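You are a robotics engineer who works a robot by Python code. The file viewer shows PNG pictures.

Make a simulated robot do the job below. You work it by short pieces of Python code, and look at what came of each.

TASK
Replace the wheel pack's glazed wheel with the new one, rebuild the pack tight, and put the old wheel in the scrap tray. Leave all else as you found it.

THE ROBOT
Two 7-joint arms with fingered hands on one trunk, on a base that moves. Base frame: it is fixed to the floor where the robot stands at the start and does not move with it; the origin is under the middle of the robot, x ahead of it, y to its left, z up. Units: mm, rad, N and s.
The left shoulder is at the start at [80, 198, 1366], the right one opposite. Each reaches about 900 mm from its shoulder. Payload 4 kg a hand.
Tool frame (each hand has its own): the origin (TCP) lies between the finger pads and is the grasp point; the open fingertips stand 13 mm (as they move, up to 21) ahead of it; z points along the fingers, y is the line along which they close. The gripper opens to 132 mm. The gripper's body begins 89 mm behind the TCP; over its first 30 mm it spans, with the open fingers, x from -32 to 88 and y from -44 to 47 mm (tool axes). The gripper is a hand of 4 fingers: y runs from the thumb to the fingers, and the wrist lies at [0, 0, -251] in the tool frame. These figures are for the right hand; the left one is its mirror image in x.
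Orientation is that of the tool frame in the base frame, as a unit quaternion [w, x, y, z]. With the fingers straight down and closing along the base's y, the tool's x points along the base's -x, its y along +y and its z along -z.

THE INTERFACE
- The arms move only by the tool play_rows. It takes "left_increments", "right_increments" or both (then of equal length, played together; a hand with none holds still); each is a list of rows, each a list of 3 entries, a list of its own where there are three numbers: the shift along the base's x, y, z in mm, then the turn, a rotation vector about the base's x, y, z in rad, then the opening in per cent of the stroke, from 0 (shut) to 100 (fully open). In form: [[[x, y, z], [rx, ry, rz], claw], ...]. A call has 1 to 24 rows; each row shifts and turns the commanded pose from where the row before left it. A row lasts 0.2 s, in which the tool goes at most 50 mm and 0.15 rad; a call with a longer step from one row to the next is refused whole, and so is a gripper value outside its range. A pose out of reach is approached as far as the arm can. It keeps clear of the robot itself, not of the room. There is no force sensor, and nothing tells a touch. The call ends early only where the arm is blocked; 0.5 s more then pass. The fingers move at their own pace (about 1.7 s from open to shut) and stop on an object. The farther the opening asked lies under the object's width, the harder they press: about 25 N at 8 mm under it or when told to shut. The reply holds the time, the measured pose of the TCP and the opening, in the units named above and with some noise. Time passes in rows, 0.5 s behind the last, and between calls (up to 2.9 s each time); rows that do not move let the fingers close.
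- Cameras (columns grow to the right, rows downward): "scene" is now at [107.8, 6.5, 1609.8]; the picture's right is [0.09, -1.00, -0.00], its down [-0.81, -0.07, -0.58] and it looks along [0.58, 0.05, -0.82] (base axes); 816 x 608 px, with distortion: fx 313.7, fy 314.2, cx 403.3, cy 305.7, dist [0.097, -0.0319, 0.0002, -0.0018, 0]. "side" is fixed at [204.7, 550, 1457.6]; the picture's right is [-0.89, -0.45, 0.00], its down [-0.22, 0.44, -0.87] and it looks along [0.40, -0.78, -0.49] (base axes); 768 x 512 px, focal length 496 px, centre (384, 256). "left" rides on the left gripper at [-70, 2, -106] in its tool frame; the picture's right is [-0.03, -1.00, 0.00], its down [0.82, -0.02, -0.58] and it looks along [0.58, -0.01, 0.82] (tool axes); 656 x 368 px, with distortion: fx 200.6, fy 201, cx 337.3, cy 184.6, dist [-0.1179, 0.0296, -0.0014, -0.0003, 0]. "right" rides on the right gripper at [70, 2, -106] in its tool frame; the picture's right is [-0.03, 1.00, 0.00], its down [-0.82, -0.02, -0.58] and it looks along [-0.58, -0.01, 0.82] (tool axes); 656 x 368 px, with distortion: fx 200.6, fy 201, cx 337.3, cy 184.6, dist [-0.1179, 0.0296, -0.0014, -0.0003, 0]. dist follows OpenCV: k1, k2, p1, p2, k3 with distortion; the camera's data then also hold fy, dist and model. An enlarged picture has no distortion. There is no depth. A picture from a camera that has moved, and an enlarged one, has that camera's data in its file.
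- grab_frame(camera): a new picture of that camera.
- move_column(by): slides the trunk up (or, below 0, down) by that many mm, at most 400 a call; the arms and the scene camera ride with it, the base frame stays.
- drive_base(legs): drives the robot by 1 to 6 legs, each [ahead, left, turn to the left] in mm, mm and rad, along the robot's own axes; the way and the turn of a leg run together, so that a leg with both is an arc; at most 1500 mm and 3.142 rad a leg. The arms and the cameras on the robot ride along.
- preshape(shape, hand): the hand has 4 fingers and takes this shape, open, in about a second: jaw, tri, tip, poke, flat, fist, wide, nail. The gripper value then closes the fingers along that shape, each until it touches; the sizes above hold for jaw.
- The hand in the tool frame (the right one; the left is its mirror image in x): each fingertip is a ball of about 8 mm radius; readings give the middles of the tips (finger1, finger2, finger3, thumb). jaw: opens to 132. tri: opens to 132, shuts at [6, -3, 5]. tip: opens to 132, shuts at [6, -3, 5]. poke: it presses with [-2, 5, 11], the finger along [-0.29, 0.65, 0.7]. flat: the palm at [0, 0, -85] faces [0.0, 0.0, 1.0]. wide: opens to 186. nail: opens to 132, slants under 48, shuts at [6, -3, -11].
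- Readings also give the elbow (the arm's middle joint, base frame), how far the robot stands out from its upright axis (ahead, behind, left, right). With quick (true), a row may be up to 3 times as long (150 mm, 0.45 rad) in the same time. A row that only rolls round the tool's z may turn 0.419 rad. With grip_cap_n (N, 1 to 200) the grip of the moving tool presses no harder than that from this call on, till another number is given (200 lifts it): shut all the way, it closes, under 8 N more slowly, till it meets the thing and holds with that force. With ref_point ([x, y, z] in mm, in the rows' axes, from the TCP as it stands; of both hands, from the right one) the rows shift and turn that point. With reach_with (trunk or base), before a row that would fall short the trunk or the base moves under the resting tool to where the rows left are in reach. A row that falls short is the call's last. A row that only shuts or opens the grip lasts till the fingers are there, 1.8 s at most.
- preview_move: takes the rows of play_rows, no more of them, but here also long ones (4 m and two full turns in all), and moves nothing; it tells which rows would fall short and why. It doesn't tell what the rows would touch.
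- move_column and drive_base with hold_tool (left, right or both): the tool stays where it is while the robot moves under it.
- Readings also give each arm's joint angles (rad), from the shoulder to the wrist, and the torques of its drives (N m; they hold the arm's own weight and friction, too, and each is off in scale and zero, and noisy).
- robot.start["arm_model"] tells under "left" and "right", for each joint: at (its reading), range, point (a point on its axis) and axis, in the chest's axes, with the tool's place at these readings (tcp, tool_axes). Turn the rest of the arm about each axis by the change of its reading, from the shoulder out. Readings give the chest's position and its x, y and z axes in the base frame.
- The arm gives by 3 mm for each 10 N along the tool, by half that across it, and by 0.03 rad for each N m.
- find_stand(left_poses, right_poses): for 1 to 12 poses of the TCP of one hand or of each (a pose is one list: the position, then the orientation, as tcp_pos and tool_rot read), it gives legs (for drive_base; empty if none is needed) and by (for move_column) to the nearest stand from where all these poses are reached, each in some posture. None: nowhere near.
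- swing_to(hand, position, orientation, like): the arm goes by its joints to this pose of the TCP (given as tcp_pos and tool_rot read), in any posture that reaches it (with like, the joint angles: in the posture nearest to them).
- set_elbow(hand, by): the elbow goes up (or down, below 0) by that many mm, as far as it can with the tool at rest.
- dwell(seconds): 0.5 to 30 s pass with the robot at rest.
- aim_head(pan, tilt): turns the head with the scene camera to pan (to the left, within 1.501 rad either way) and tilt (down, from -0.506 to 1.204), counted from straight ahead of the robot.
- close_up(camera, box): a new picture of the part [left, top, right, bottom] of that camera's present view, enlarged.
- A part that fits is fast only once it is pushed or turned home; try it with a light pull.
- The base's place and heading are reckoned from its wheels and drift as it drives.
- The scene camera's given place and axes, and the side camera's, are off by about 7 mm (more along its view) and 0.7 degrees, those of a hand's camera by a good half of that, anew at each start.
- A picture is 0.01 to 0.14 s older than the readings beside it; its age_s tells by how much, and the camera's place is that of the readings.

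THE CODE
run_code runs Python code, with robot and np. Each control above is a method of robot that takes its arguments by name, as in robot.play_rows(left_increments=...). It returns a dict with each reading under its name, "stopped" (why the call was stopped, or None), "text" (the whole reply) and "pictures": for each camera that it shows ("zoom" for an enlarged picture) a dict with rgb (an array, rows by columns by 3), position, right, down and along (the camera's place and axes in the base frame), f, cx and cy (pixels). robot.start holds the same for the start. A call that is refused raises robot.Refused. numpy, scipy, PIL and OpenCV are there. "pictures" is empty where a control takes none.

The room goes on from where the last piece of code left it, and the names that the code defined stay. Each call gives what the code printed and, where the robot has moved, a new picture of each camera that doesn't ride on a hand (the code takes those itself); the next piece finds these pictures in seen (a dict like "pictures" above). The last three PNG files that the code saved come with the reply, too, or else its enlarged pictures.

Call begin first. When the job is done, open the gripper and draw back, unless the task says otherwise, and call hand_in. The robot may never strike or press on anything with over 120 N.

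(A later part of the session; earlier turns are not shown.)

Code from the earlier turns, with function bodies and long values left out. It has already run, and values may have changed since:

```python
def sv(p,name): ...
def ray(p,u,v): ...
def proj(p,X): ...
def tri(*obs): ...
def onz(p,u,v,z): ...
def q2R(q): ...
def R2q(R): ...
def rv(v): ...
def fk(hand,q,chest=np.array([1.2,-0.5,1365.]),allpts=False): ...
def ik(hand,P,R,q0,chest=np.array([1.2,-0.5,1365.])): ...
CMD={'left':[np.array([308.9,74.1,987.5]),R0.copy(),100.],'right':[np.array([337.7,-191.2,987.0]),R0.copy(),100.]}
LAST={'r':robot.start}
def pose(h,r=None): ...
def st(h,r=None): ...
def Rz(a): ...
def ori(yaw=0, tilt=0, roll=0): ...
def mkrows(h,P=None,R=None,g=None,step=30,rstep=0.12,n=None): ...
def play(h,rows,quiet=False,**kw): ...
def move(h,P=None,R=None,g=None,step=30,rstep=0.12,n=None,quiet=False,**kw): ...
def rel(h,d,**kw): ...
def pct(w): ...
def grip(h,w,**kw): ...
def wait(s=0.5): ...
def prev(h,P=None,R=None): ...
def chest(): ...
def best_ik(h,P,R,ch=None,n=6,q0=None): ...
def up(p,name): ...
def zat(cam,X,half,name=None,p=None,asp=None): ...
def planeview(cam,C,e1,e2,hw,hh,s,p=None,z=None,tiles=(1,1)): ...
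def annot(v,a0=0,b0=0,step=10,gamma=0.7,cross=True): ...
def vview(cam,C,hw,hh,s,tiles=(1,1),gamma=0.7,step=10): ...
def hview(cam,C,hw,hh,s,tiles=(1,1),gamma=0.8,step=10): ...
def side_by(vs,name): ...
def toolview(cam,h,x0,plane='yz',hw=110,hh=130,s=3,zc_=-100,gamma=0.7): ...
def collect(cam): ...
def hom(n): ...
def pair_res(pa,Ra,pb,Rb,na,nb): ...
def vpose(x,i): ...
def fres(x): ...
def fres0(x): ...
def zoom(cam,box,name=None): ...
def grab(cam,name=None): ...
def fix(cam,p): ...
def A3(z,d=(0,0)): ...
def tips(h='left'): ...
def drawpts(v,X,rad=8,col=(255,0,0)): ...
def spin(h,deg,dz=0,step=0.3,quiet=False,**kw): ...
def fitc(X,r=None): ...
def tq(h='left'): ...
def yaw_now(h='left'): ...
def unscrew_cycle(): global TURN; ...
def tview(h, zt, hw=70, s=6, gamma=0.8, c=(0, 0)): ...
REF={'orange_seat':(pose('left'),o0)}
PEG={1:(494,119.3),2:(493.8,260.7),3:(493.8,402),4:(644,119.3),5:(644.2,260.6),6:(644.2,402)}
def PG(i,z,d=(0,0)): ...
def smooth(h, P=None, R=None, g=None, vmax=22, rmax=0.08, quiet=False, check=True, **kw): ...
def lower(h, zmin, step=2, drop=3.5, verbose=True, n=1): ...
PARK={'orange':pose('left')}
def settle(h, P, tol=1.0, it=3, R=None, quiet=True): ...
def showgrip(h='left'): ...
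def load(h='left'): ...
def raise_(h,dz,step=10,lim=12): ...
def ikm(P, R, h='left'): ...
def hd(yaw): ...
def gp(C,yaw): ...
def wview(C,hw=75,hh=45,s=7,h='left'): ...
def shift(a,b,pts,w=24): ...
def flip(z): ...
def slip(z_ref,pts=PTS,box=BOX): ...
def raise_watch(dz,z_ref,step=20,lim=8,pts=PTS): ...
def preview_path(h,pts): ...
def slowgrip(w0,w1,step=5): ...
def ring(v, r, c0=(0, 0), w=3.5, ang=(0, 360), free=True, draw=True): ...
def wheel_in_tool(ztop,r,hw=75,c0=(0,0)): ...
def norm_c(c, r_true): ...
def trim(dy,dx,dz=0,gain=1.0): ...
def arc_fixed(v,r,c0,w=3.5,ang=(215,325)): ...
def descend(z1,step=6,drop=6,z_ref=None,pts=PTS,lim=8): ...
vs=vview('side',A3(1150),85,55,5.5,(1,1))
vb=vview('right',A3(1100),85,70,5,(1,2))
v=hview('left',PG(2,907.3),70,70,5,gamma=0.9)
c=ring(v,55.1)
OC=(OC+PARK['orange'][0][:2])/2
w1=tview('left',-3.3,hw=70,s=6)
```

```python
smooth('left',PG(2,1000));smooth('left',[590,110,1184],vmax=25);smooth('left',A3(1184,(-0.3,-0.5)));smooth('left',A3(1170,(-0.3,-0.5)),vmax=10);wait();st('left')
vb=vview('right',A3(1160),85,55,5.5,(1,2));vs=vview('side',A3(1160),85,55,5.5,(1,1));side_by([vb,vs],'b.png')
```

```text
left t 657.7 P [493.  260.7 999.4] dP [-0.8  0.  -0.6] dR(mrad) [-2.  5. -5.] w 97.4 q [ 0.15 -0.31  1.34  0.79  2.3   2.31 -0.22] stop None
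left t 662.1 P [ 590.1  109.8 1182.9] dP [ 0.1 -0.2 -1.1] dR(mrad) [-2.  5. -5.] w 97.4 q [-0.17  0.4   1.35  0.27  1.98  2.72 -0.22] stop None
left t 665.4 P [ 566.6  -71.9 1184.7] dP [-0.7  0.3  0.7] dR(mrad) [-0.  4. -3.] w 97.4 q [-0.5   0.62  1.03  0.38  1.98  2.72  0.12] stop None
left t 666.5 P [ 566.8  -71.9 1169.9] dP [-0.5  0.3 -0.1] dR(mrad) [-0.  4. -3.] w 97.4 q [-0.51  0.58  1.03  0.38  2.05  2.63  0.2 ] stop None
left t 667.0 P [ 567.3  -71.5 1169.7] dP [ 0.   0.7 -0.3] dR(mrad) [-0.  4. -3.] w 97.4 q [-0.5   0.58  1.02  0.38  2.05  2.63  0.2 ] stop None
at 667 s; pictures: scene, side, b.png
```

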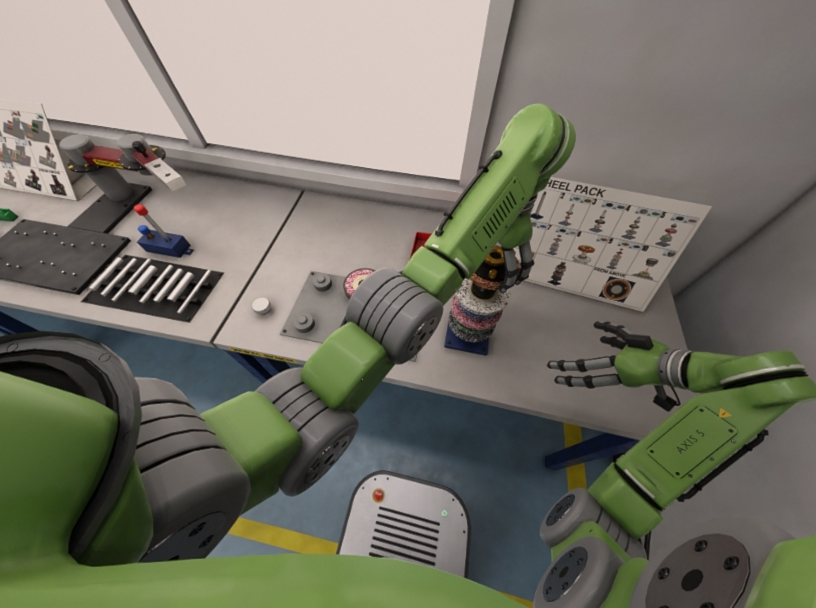

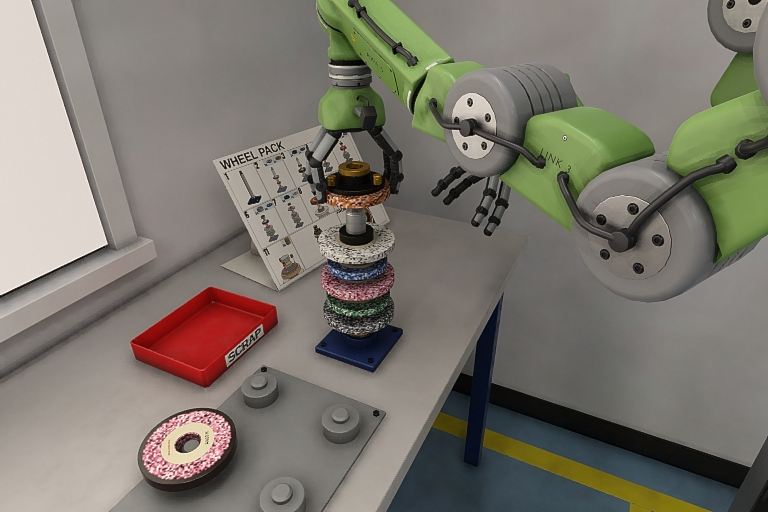

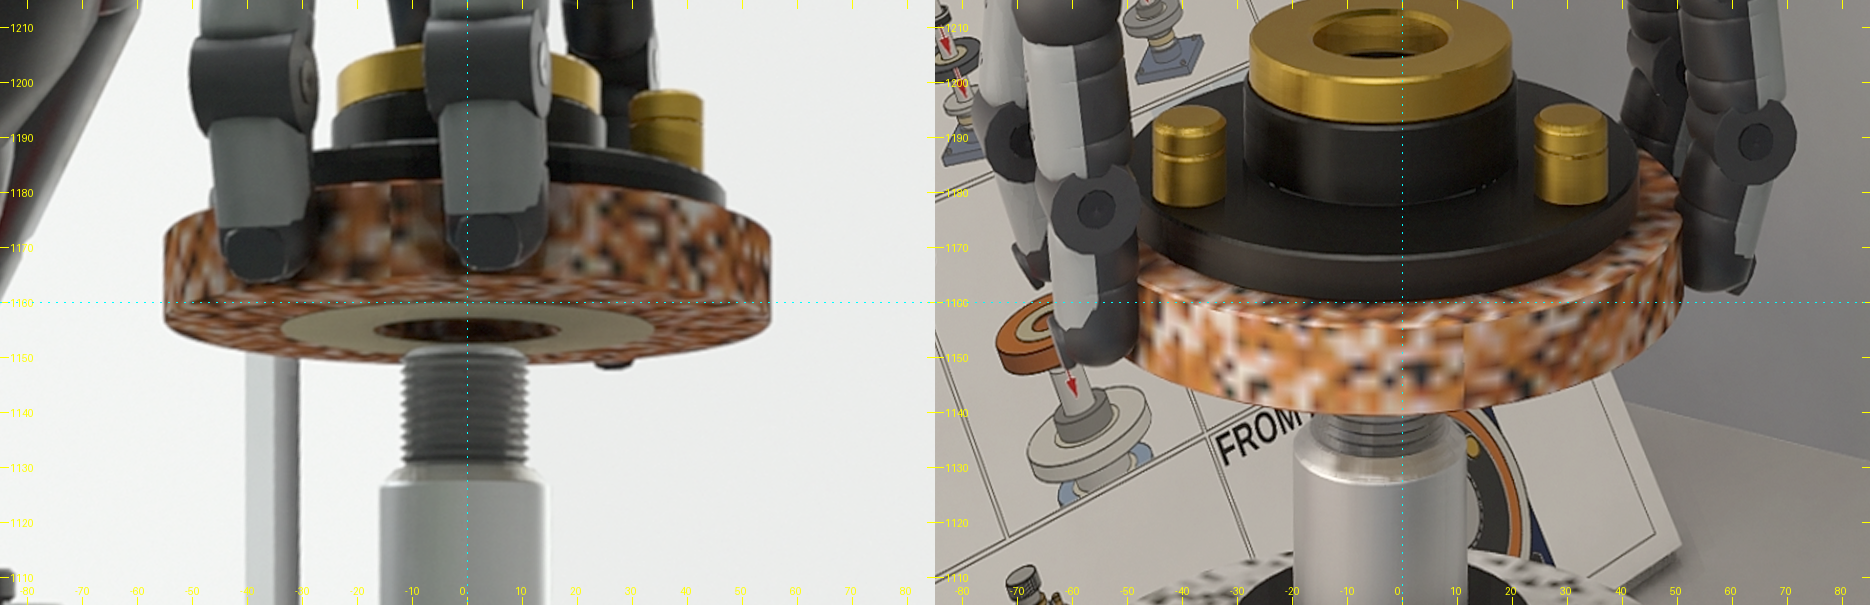

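```python
smooth('left',CMD['left'][0]+[-0.2,0.2,-20],vmax=7)
if descend(1114,step=3,drop=6):
    ok=lower('left',1098,drop=7);print(ok)
vs=vview('side',A3(1125),85,55,5.5,(1,1));w1=tview('left',-3.3,hw=70,s=4.3);side_by([vs,w1],'b.png')
```

```text
left t 669.2 P [ 567.3  -70.2 1149.4] dP [ 0.2  1.8 -0.6] dR(mrad) [-2.  5. -3.] w 97.4 q [-0.5   0.55  1.01  0.4   2.12  2.56  0.26] stop None
P [ 567.5  -72.5 1146. ] d [ 0.4 -0.5 -1. ] dR [-0.  4. -3.] load 45.2 [ 1.05 22.84 14.7   7.7   0.18  0.07  0.06] slip [0. 0.]
P [ 566.6  -70.  1142.6] d [-0.5  2.  -1.4] dR [-0.  4. -3.] load 45.7 [ 1.4  23.63 14.28  7.78  0.32 -0.09  0.08] slip [0. 0.]
P [ 566.5  -71.3 1140.5] d [-0.6  0.7 -0.5] dR [-0.  4. -3.] load 45.4 [ 0.89 23.37 14.55  7.47  0.22  0.    0.09] slip [0. 0.]
P [ 566.8  -71.3 1137.6] d [-0.3  0.7 -0.4] dR [-2.  5. -3.] load 43.6 [ 0.89 21.92 14.23  7.43  0.27  0.25  0.07] slip [0. 0.]
P [ 566.9  -71.9 1134. ] d [-0.2  0.1 -1. ] dR [-2.  5. -3.] load 42.6 [ 0.95 21.56 13.89  7.16  0.26  0.25  0.08] slip [0. 0.]
P [ 567.6  -71.1 1132.3] d [0.5 0.9 0.3] dR [-2.  5. -3.] load 42.9 [ 0.95 21.77 13.93  7.17  0.21  0.27  0.07] slip [0. 0.]
P [ 567.7  -70.6 1128.1] d [ 0.6  1.4 -0.9] dR [-2.  5. -3.] load 42.4 [ 0.88 21.48 13.68  7.21  0.3   0.22  0.13] slip [0. 0.]
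P [ 565.5  -70.3 1126.3] d [-1.6  1.7  0.3] dR [-2.  5. -3.] load 42.9 [ 0.88 21.62 14.13  7.19  0.24  0.21  0.1 ] slip [0. 0.]
P [ 567.   -69.1 1122.5] d [-0.1  2.9 -0.5] dR [-2.  5. -3.] load 42.3 [ 0.89 21.71 13.51  7.12  0.32  0.22  0.13] slip [0. 0.]
P [ 567.7  -71.5 1119.1] d [ 0.6  0.5 -0.9] dR [-2.  5. -3.] load 42.8 [ 0.99 21.41 14.14  7.27  0.24  0.25  0.11] slip [0. 0.]
P [ 566.9  -70.7 1115.9] d [-0.2  1.3 -1.1] dR [-0.  4. -3.] load 45.2 [ 0.14 23.2  14.53  7.52  0.64  0.31  0.05] slip [0. 0.]
P [ 565.9  -70.6 1114.2] d [-1.2  1.4  0.2] dR [-2.  5. -3.] load 42.8 [ 0.66 21.61 14.    7.18  0.36  0.29  0.09] slip [0. 0.]
  cmd z 1112.0 P [ 566.5  -70.8 1113. ] dz 1.0 dR [-2.  5. -3.] load 42.6 tq [ 0.74 21.58 13.85  7.14  0.31  0.29  0.09]
  cmd z 1110.0 P [ 567.2  -71.3 1110.9] dz 0.9 dR [-0.  4. -3.] load 45.8 tq [ 0.72 23.68 14.43  7.68  0.25 -0.06  0.12]
  cmd z 1108.0 P [ 567.5  -71.6 1109.2] dz 1.2 dR [-2.  5. -3.] load 44.2 tq [ 1.07 22.35 14.31  7.52  0.22 -0.1   0.11]
  cmd z 1106.0 P [ 567.2  -71.5 1109. ] dz 3.0 dR [-2.  5. -3.] load 39.1 tq [ 0.92 20.64 12.52  5.9   0.2   0.22  0.05]
  cmd z 1104.0 P [ 567.   -71.5 1108.7] dz 4.7 dR [-3.  3. -3.] load 28.7 tq [ 0.85 15.47  9.21  4.03  0.41  0.43  0.05]
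True
at 681 s; pictures: scene, side, b.png
```

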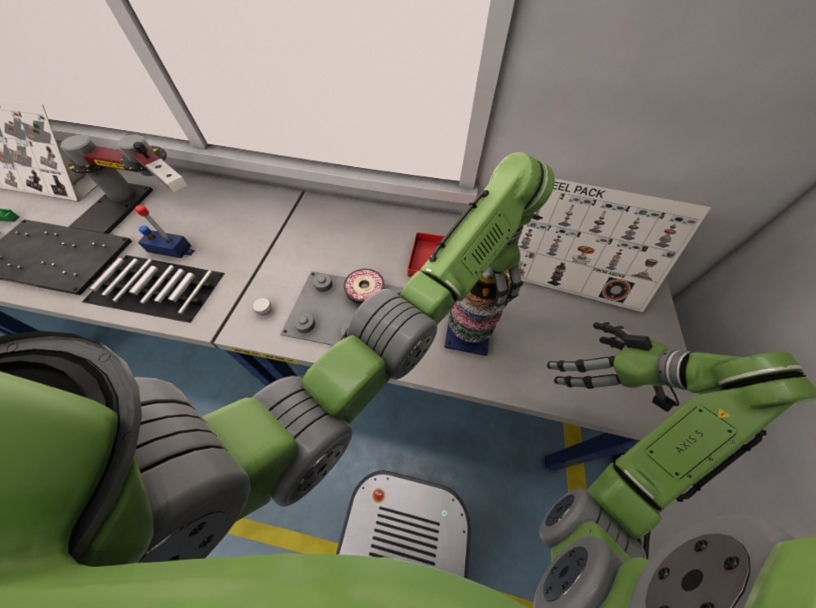

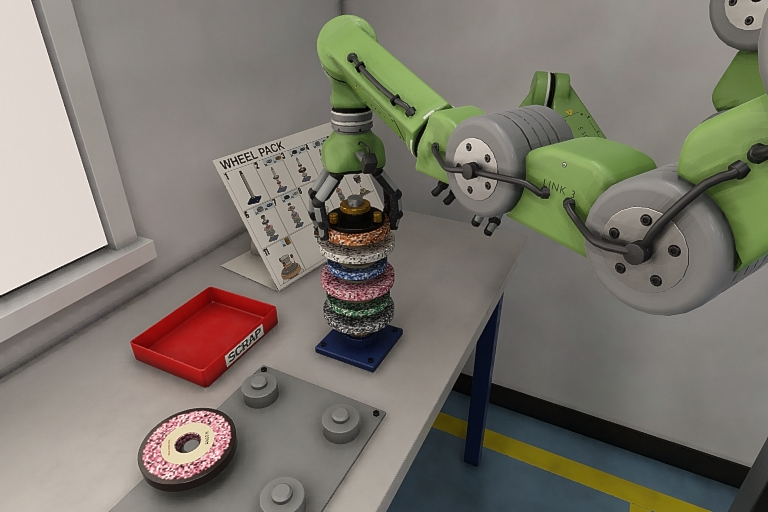

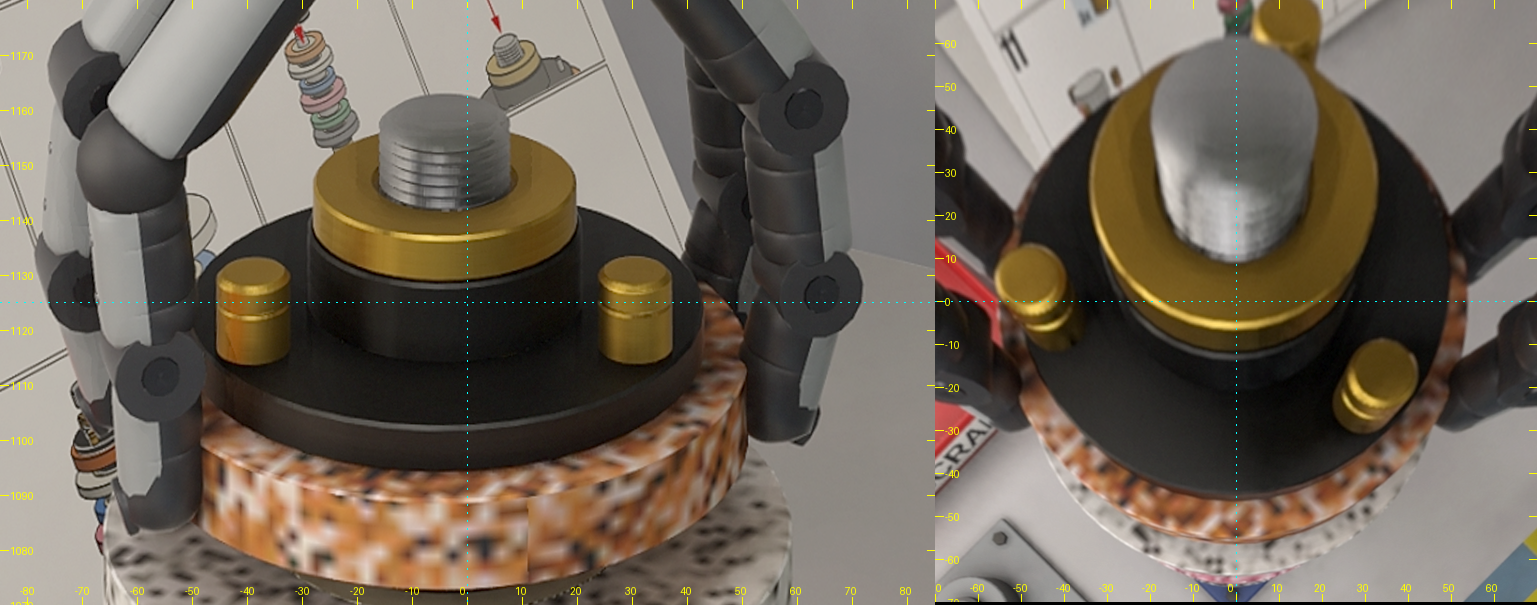

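```python
rel('left',[0,0,2.5],quiet=True);grip('left',124)
smooth('left',CMD['left'][0]+[0,0,25],vmax=10);smooth('left',A3(1185));smooth('left',[600,110,1185],ori(0,0,180),vmax=30,rmax=0.12);wait()
vb=vview('right',A3(1120),75,50,7,(1,2));vb['im'].save('b.png')
smooth('left',[560,300,1080],vmax=30,g=pct(70));smooth('left',[519,540.5,960],vmax=30);wait()
v=hview('left',[519,540.5,894.5],45,45,7,gamma=1);c=ring(v,23.3,w=3.5);print(c);v['im'].save('a.png')
NUTC=np.array([519+c[1],540.5-c[0]]);print(NUTC)
```

```text
left t 683.4 P [ 566.6  -70.7 1107.2] dP [-0.5  1.3  0.7] dR(mrad) [-2.  5. -3.] w 125.7 q [-0.5   0.5   0.9   0.51  2.19  2.46  0.33] stop None
left t 684.7 P [ 566.7  -72.7 1131.4] dP [-0.4 -0.7 -0.1] dR(mrad) [-2.  5. -3.] w 125.9 q [-0.5   0.53  0.95  0.46  2.15  2.52  0.29] stop None
left t 686.0 P [ 567.6  -71.9 1184.4] dP [ 0.  -0.2 -0.6] dR(mrad) [-2.  5. -3.] w 125.9 q [-0.5   0.62  1.07  0.31  2.04  2.65  0.18] stop None
left t 689.0 P [ 599.8  111.  1183.9] dP [-0.2  1.  -1.1] dR(mrad) [-0.  4.  4.] w 125.9 q [-0.16  0.46  1.26  0.31  1.96  2.74  0.55] stop None
left t 692.4 P [ 559.8  301.6 1080.2] dP [-0.2  1.6  0.2] dR(mrad) [-2.  4.  4.] w 70.0 q [0.21 0.1  1.32 0.47 2.22 2.42 0.43] stop None
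left t 696.1 P [519.5 540.8 960.5] dP [0.5 0.3 0.5] dR(mrad) [-2.  4.  4.] w 70.0 q [0.67 0.51 0.68 0.37 2.54 1.89 0.3 ] stop None
[ -0.13  -1.15  23.   180.  ]
[517.85 540.63]
at 697 s; pictures: scene, side, b.png, a.png
```

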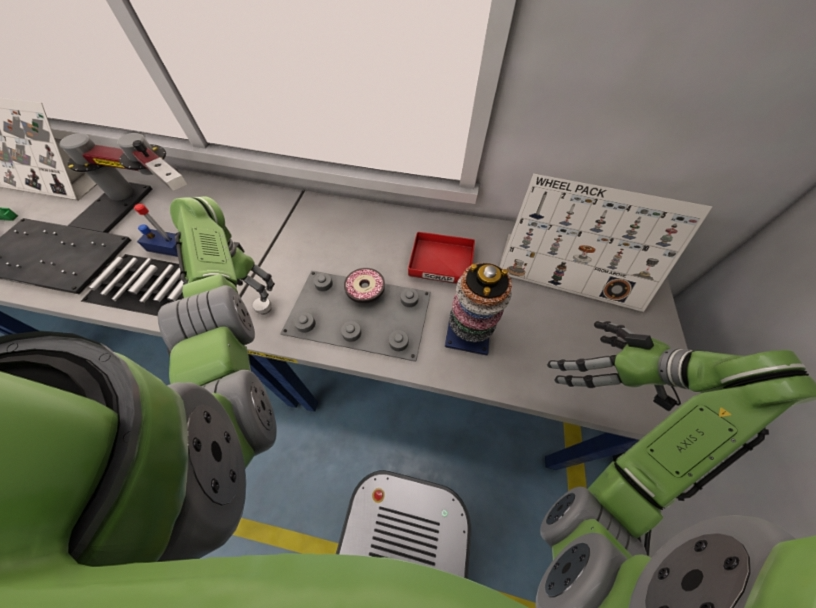

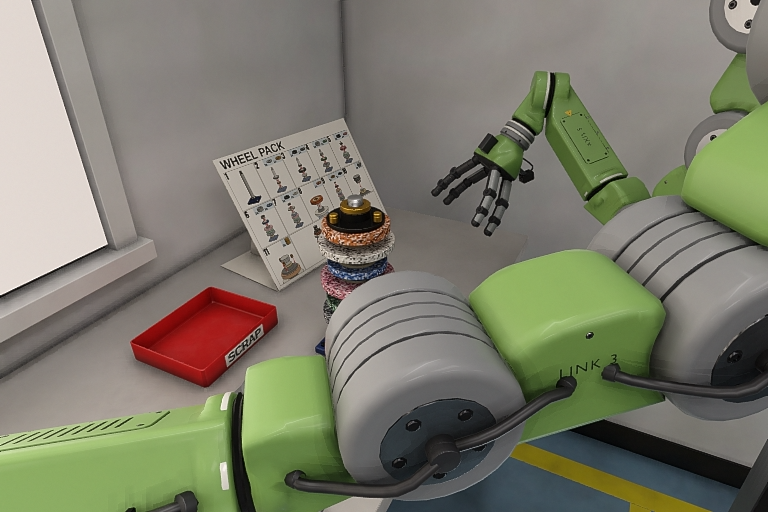

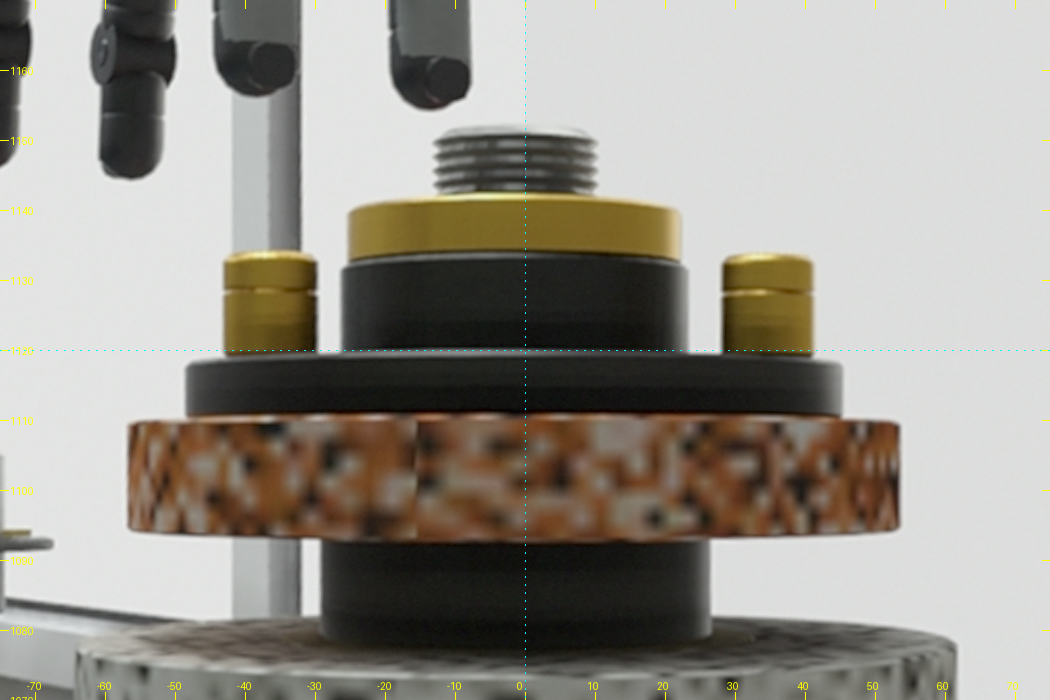

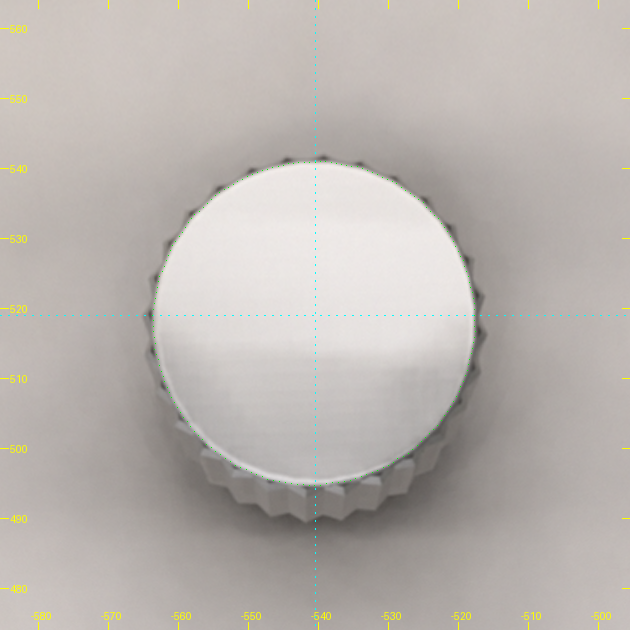

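```python
T=np.array([518.5,540.6,915]);smooth('left',T,vmax=15);settle('left',T,1.0,it=2)
smooth('left',CMD['left'][0]+[0,0,-24],vmax=8);print(tq())
slowgrip(48,18,6)
raise_('left',20,step=15,lim=8)
n0=tview('left',-4,hw=45,s=7,gamma=1);print(ring(n0,23.2,w=3))
smooth('left',[520,540,970]);smooth('left',[560,300,1080],vmax=30);smooth('left',[600,110,1195],vmax=30);smooth('left',A3(1195),vmax=25)
spin('left',98,step=0.2);smooth('left',A3(1183),vmax=8);wait();st('left')
vb=vview('right',A3(1160),50,35,9,(1,1));vs=vview('side',A3(1160),50,35,9,(1,1));side_by([vb,vs],'b.png');n0['im'].save('a.png')
```

```text
left t 698.0 P [519.8 539.7 914.8] dP [ 1.3 -0.9 -0.2] dR(mrad) [-2.  4.  4.] w 70.0 q [0.67 0.59 0.49 0.36 2.61 1.74 0.38] stop None
left t 700.7 P [518.3 540.4 914.4] dP [ 0.64 -0.06 -0.88] dR(mrad) [-2.  4.  4.] w 70.0 q [0.67 0.58 0.5  0.37 2.6  1.74 0.37] stop None
left t 702.0 P [518.  540.2 891. ] dP [ 0.34 -0.26 -0.28] dR(mrad) [-2.  6.  4.] w 70.0 q [0.67 0.64 0.38 0.35 2.65 1.65 0.41] stop None
[ 0.89 18.55 10.05  4.67  0.28 -0.1   0.12]
[[-17.7, 16.7, 4.9], [17.7, 15.5, 4.6], [18.2, -15.2, 4.9], [-17.8, -17.3, 4.3]] fit [517.43 540.55  24.12] tq [ 0.97 18.33 10.06  4.79  0.23 -0.03  0.09]
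left t 708.0 P [518.1 540.3 891.2] dP [ 0.44 -0.16 -0.08] dR(mrad) [-2.  4.  4.] w 16.7 q [0.67 0.64 0.38 0.35 2.65 1.65 0.41] stop None
  P [516.6 541.  895.4] d [-1.06  0.54 -0.88] dR [-2.  4.  4.] load 33.8 w 16.7 tq [ 0.88 18.79 10.21  4.82  0.22 -0.12  0.13]
  P [517.9 540.1 912.2] d [ 0.24 -0.36  0.92] dR [-2.  4.  4.] load 33.7 w 16.7 tq [ 1.23 18.73 10.    5.    0.23 -0.01  0.1 ]
[-0.16  1.9  22.69 31.  ]
left t 711.3 P [520.5 539.2 969.4] dP [ 0.5 -0.8 -0.6] dR(mrad) [-2.  4.  4.] w 16.7 q [0.66 0.51 0.69 0.38 2.52 1.92 0.29] stop None
left t 715.0 P [ 559.9  299.5 1078.9] dP [-0.1 -0.5 -1.1] dR(mrad) [-2.  4.  4.] w 16.7 q [0.21 0.1  1.28 0.51 2.21 2.43 0.43] stop None
left t 718.0 P [ 602.2  107.9 1194. ] dP [ 2.2 -2.1 -1. ] dR(mrad) [-0.  4.  4.] w 16.7 q [-0.17  0.47  1.27  0.28  1.97  2.72  0.57] stop None
left t 720.8 P [ 568.3  -72.4 1194.4] dP [ 0.7 -0.7 -0.6] dR(mrad) [-0.  4.  4.] w 16.7 q [-0.5   0.63  1.05  0.32  2.02  2.67  0.95] stop None
left t 723.5 P [ 567.7  -71.8 1195. ] dP [ 0.1 -0.1  0. ] dR(mrad) [-3.  3.  0.] w 16.7 q [-0.5   0.63  1.    0.39  1.96  2.74  2.6 ] stop None
left t 724.5 P [ 567.6  -71.5 1181.5] dP [ 0.   0.2 -1.5] dR(mrad) [-3.  3.  0.] w 16.7 q [-0.5   0.61  0.99  0.43  1.97  2.73  2.61] stop None
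left t 725.0 P [ 567.6  -71.6 1181.7] dP [ 0.   0.1 -1.3] dR(mrad) [-3.  3.  0.] w 16.7 q [-0.5   0.61  0.99  0.43  1.97  2.73  2.61] stop None
at 725 s; pictures: scene, side, b.png, a.png
```

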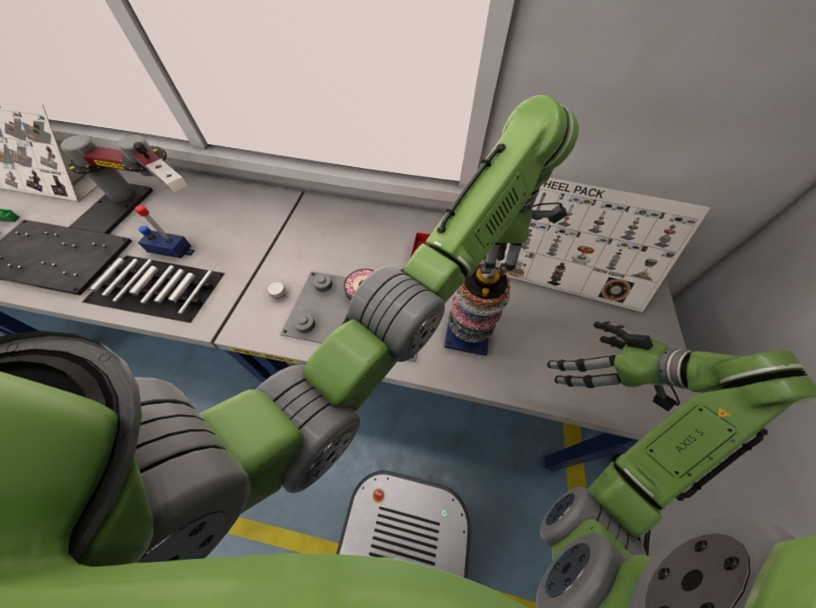

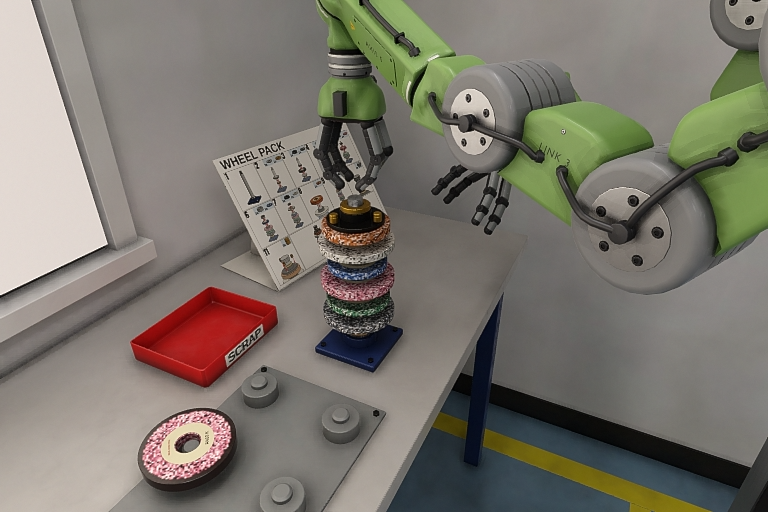

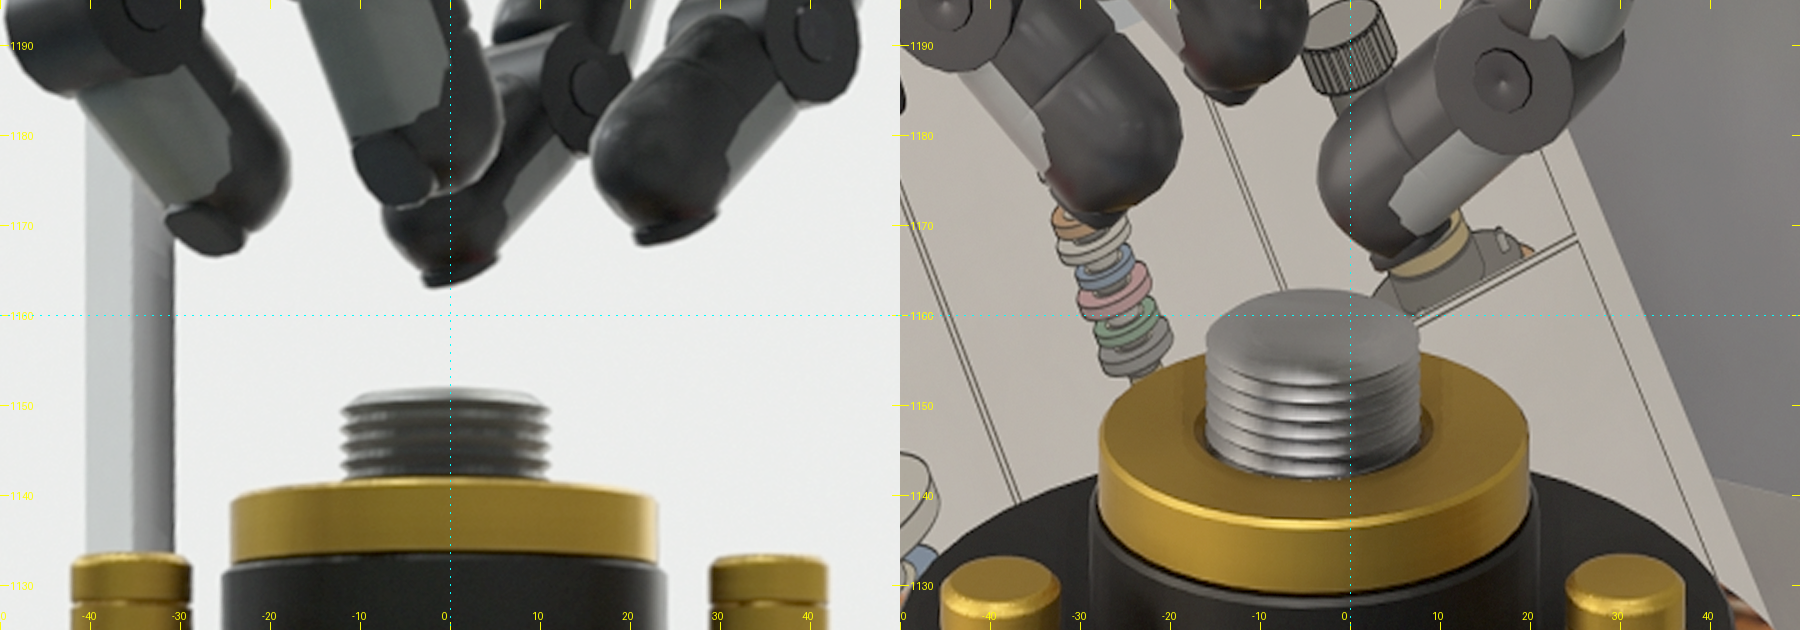

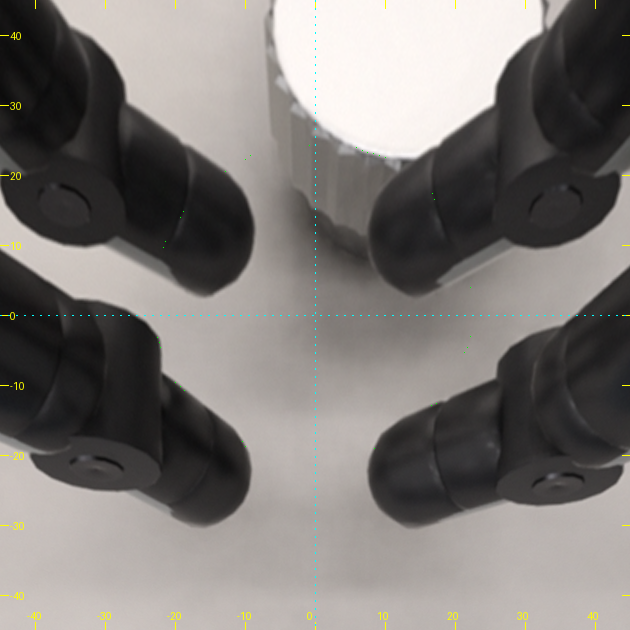

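```python
smooth('left',A3(1195));spin('left',-98,step=0.3);smooth('left',[600,110,1190],g=pct(70),vmax=30);smooth('left',[560,300,1080],vmax=30);smooth('left',[540,520,975],vmax=30);wait()
v=hview('left',[560,525,894.5],70,70,6,gamma=1);v['im'].save('a.png');print(v['pos'])
zoom('scene',[245,265,305,315],'b.png')
```

```text
left t 726.6 P [ 567.5  -71.3 1194.5] dP [-0.1  0.4 -0.5] dR(mrad) [-3.  3.  0.] w 16.7 q [-0.5   0.64  1.02  0.37  1.94  2.76  2.58] stop None
left t 728.2 P [ 567.7  -70.8 1194. ] dP [ 0.1  0.9 -1. ] dR(mrad) [ 4.  8. -2.] w 16.7 q [-0.5   0.66  1.13  0.18  2.09  2.58  1.02] stop None
left t 730.6 P [ 600.7  111.6 1189.3] dP [ 0.7  1.6 -0.7] dR(mrad) [-0.  6.  2.] w 69.2 q [-0.16  0.48  1.32  0.2   2.02  2.67  0.61] stop None
left t 733.9 P [ 560.2  299.6 1080. ] dP [ 0.2 -0.4  0. ] dR(mrad) [-0.  6.  2.] w 69.2 q [0.21 0.1  1.33 0.47 2.2  2.44 0.42] stop None
left t 737.3 P [541.1 519.5 975.1] dP [ 1.1 -0.5  0.1] dR(mrad) [-0.  6.  2.] w 69.2 q [0.61 0.53 0.69 0.37 2.51 1.94 0.33] stop None
[ 473.2  520.1 1084.3]
at 738 s; pictures: scene, side, a.png, b.png
```

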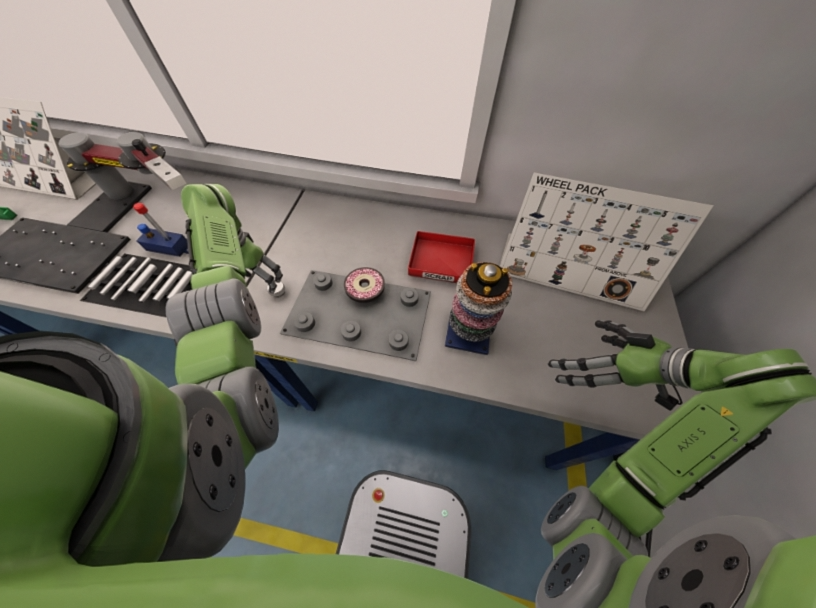

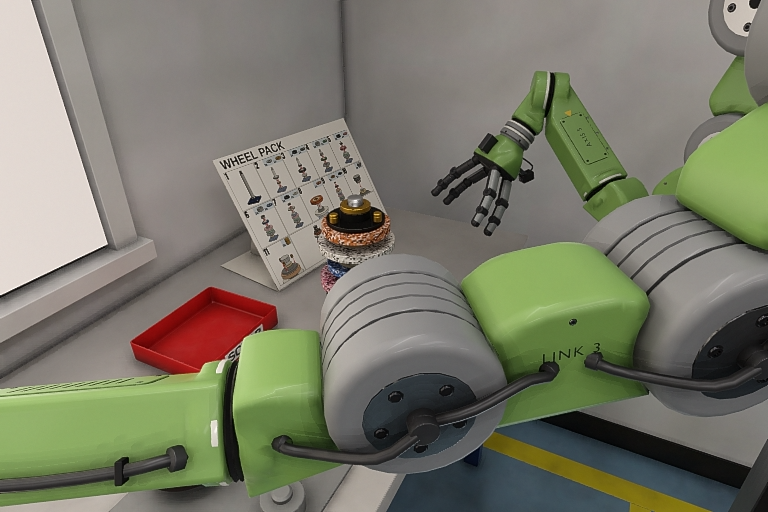

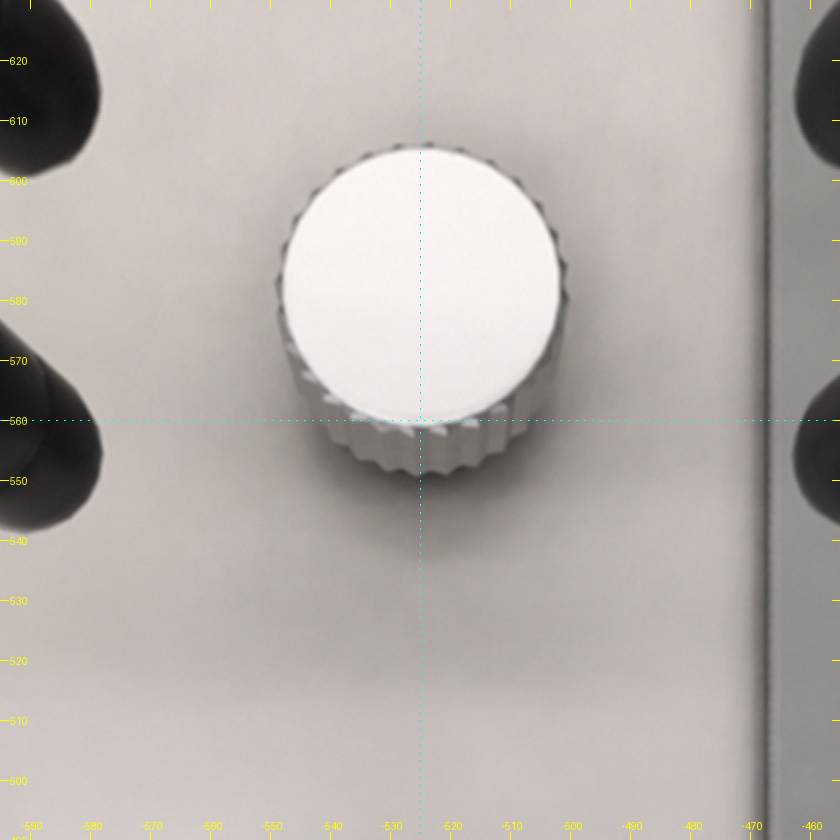

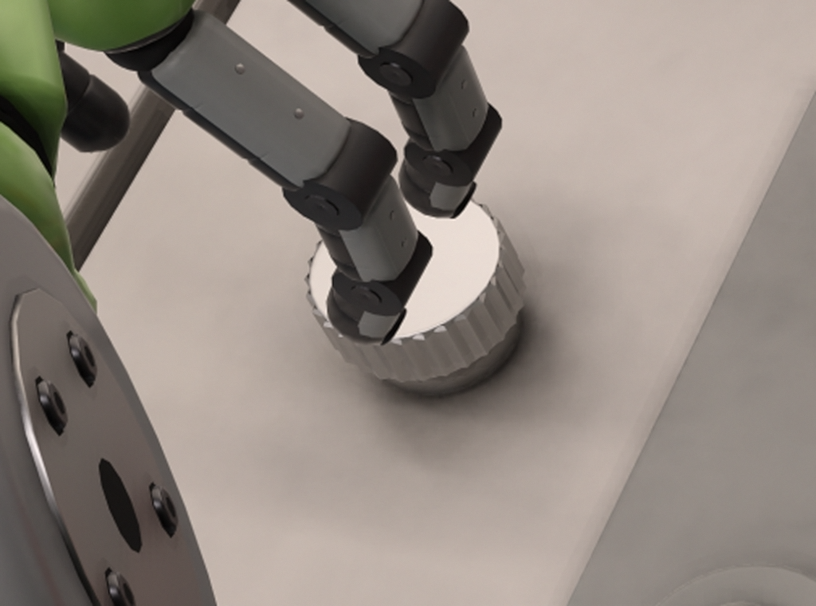

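```python
c=ring(v,23.2,c0=(0,22.3),w=3);print(c);NUTC=np.array([560+c[1]+0.5,525-c[0]]);print(NUTC)
t=preview_path('left',[([*NUTC,930],ori(0,0,180)),([*NUTC,888],ori(0,0,180))]);print(t)
if not t[0].startswith('every'):
    r=robot.move_column(by=-100);LAST['r']=r
    for h in CMD: CMD[h][0]=CMD[h][0]+[0,0,-100]
    st('left');st('right')
```

```text
[  0.23  22.13  23.03 173.  ]
[582.63 524.77]
('left hand would fall short: row 3 (row 3: the arm is stretched; short by 41.0 mm and 0.0 rad; the last pose is in reach with the trunk moved by -50.0 mm; with reach_with the robot looks for a place from which the rows are in reach)', 3)
left t 739.5 P [540.5 519.4 876. ] dP [ 0.5 -0.6  1. ] dR(mrad) [-0.  6.  2.] w 69.3 q [0.61 0.53 0.71 0.34 2.51 1.93 0.34] stop None
right t 739.5 P [ 458.4 -279.3  969.7] dP [-1.6  0.7 -0.3] dR(mrad) [-2. -1. -3.] w 131.8 q [ 0.65 -0.07  0.38  1.9   2.78  2.71 -0.68] stop None
at 740 s; pictures: scene, side
```

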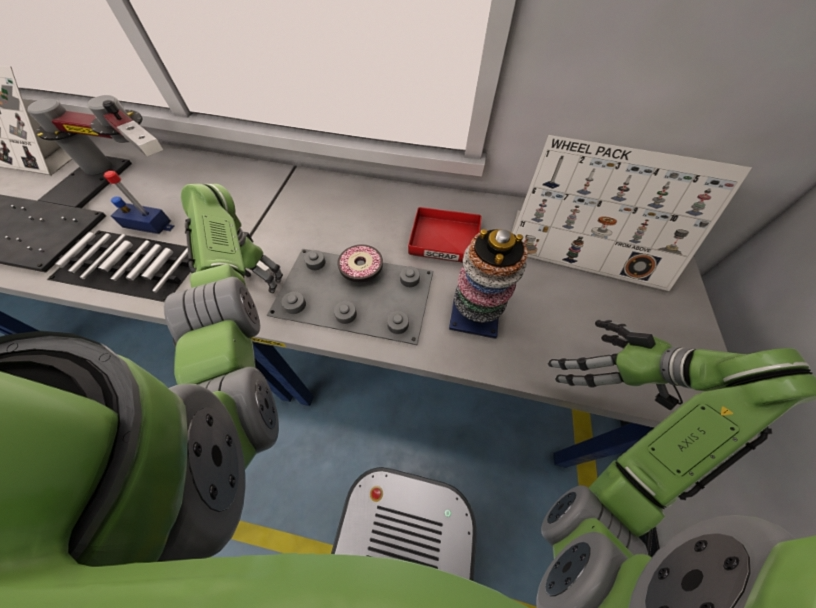

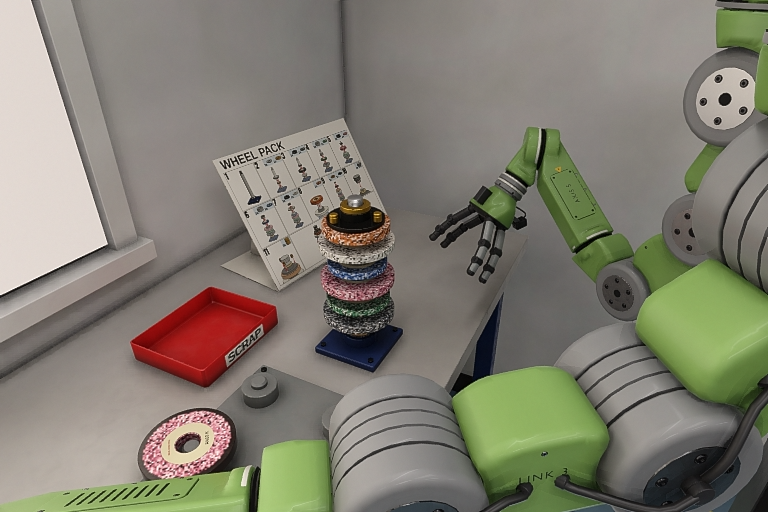

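```python
print(tq(),LAST['r']['left_fingertips'],tips())
grab('left','b.png')
smooth('left',CMD['left'][0]+[0,0,70],vmax=12);print(tq())
smooth('left',[*NUTC,950]);wait()
v=hview('left',[*NUTC,894.5],45,45,7,gamma=1);c=ring(v,23.2,w=4);print(c);v['im'].save('a.png')
```

```text
[ 0.84 18.78 10.61  5.03  0.28 -0.09  0.15] [[-17.7, 43.0, 4.7], [18.6, 43.0, 6.0], [18.0, -42.5, 5.4], [-18.4, -41.8, 5.5]] [[522.86 476.36 871.41]
 [559.15 476.44 869.89]
 [558.38 561.94 870.49]
 [521.98 561.16 870.61]]
left t 741.8 P [540.6 519.1 944.6] dP [ 0.6 -0.9 -0.4] dR(mrad) [-0.  6.  2.] w 69.3 q [0.61 0.51 0.9  0.31 2.4  2.14 0.22] stop None
[ 0.61 17.72 11.06  5.47  0.12  0.05  0.14]
left t 742.8 P [581.7 525.9 949.8] dP [-0.93  1.13 -0.2 ] dR(mrad) [-2.  8.  2.] w 69.3 q [0.58 0.8  0.58 0.27 2.46 2.04 0.31] stop None
[ -1.29  -0.51  23.14 179.  ]
at 743 s; pictures: scene, side, b.png, a.png
```

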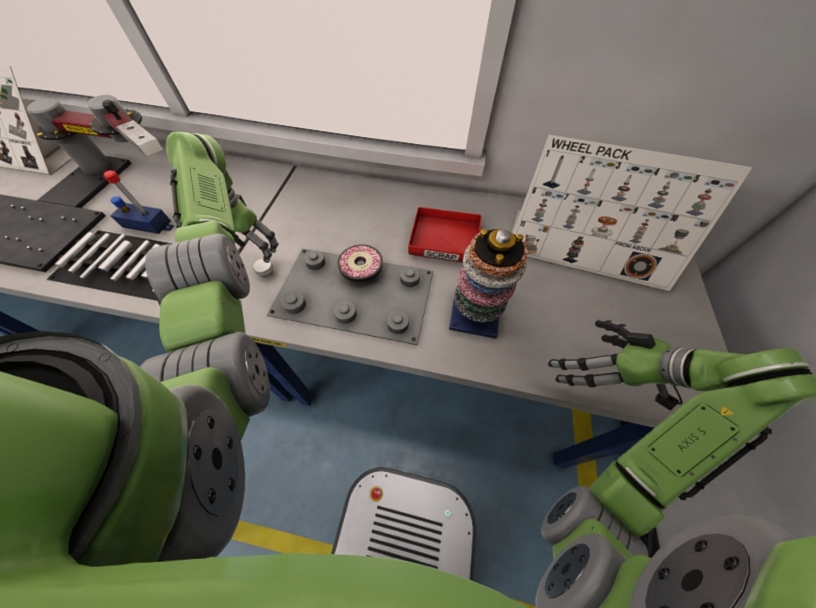

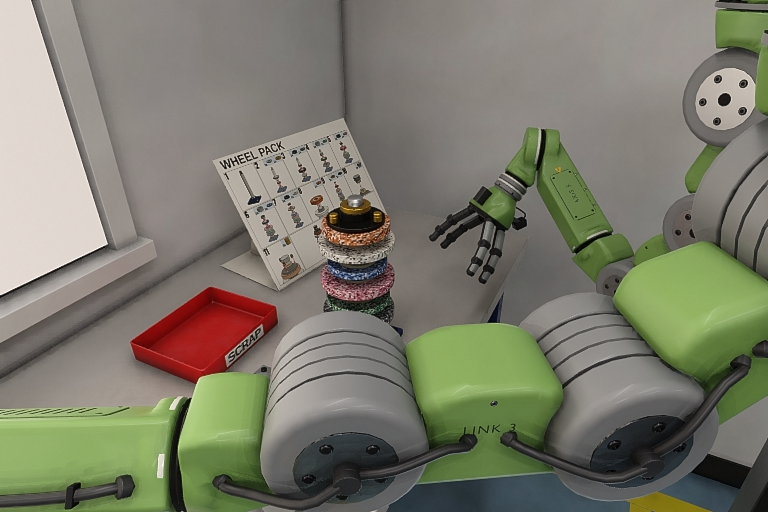

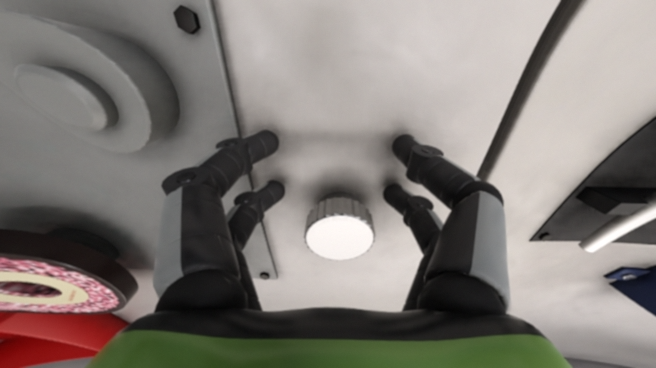

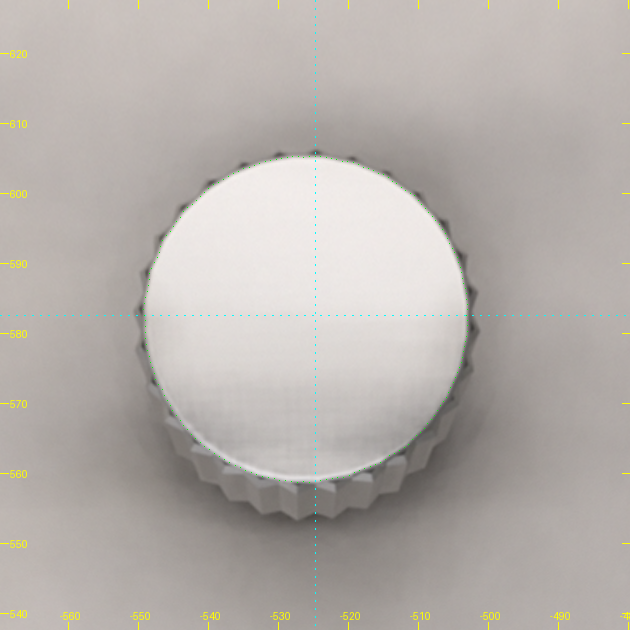

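```python
smooth('left',[582.8,525.4,910],vmax=15);smooth('left',[582.8,525.4,889],vmax=8);wait()
def nut_in_tool():
    P,R=pose('left');v=tview('left',P[2]-894.5,hw=45,s=7,gamma=1);c=ring(v,23.1,w=4);return c,v
for i in range(3):
    c,v=nut_in_tool();e=norm_c(c,23.05)-np.array([-0.3,-1.0]);print(c,e,pose('left')[0])
    if np.abs(e).max()<0.8: break
    trim(e[0],e[1],0,0.9)
vs=[v]
for w in (46,40,35):
    grip('left',w,quiet=True,grip_cap_n=10);wait();print(w,LAST['r']['left_grip_width'],end=' ');showgrip();c,v=nut_in_tool();print('   ',c)
    if abs(c[1]+1)>2.5: break
vs.append(v);side_by(vs,'a.png')
```

```text
left t 744.6 P [583.8 525.2 909.8] dP [ 1.  -0.2 -0.2] dR(mrad) [-0.  6.  2.] w 69.3 q [0.58 0.82 0.45 0.3  2.52 1.93 0.37] stop None
left t 745.7 P [583.9 525.1 888.6] dP [ 1.1 -0.3 -0.4] dR(mrad) [-0.  6.  2.] w 69.3 q [0.58 0.85 0.37 0.31 2.55 1.86 0.41] stop None
[  0.31  -1.14  22.99 148.  ] [0.61 0.03] [583.9 524.9 888.7]
46 45.8 [[-17.7, 30.3, 5.0], [17.6, 30.6, 4.5], [17.9, -31.4, 4.6], [-18.4, -30.9, 4.8]] fit [584.06 525.4   35.63] tq [ 0.99 20.37 10.66  5.08  0.21 -0.02  0.09]
    [  0.27  -1.26  23.15 136.  ]
40 41.1 [[-17.5, 28.6, 4.8], [17.5, 28.7, 5.6], [17.8, -29.1, 5.5], [-18.7, -29.3, 5.4]] fit [583.69 525.51  34.  ] tq [ 0.97 20.01 10.9   5.17  0.18  0.03  0.08]
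    [ -0.39  -1.36  23.13 136.  ]
35 35.8 [[-17.9, 24.8, 4.8], [18.1, 24.9, 4.8], [17.5, -24.2, 4.7], [-17.7, -24.5, 5.1]] fit [583.71 524.5   30.37] tq [ 1.04 21.01 11.06  5.48  0.17 -0.09  0.11]
    [ -0.54  -1.32  23.23 134.  ]
at 751 s; pictures: scene, side, a.png
```

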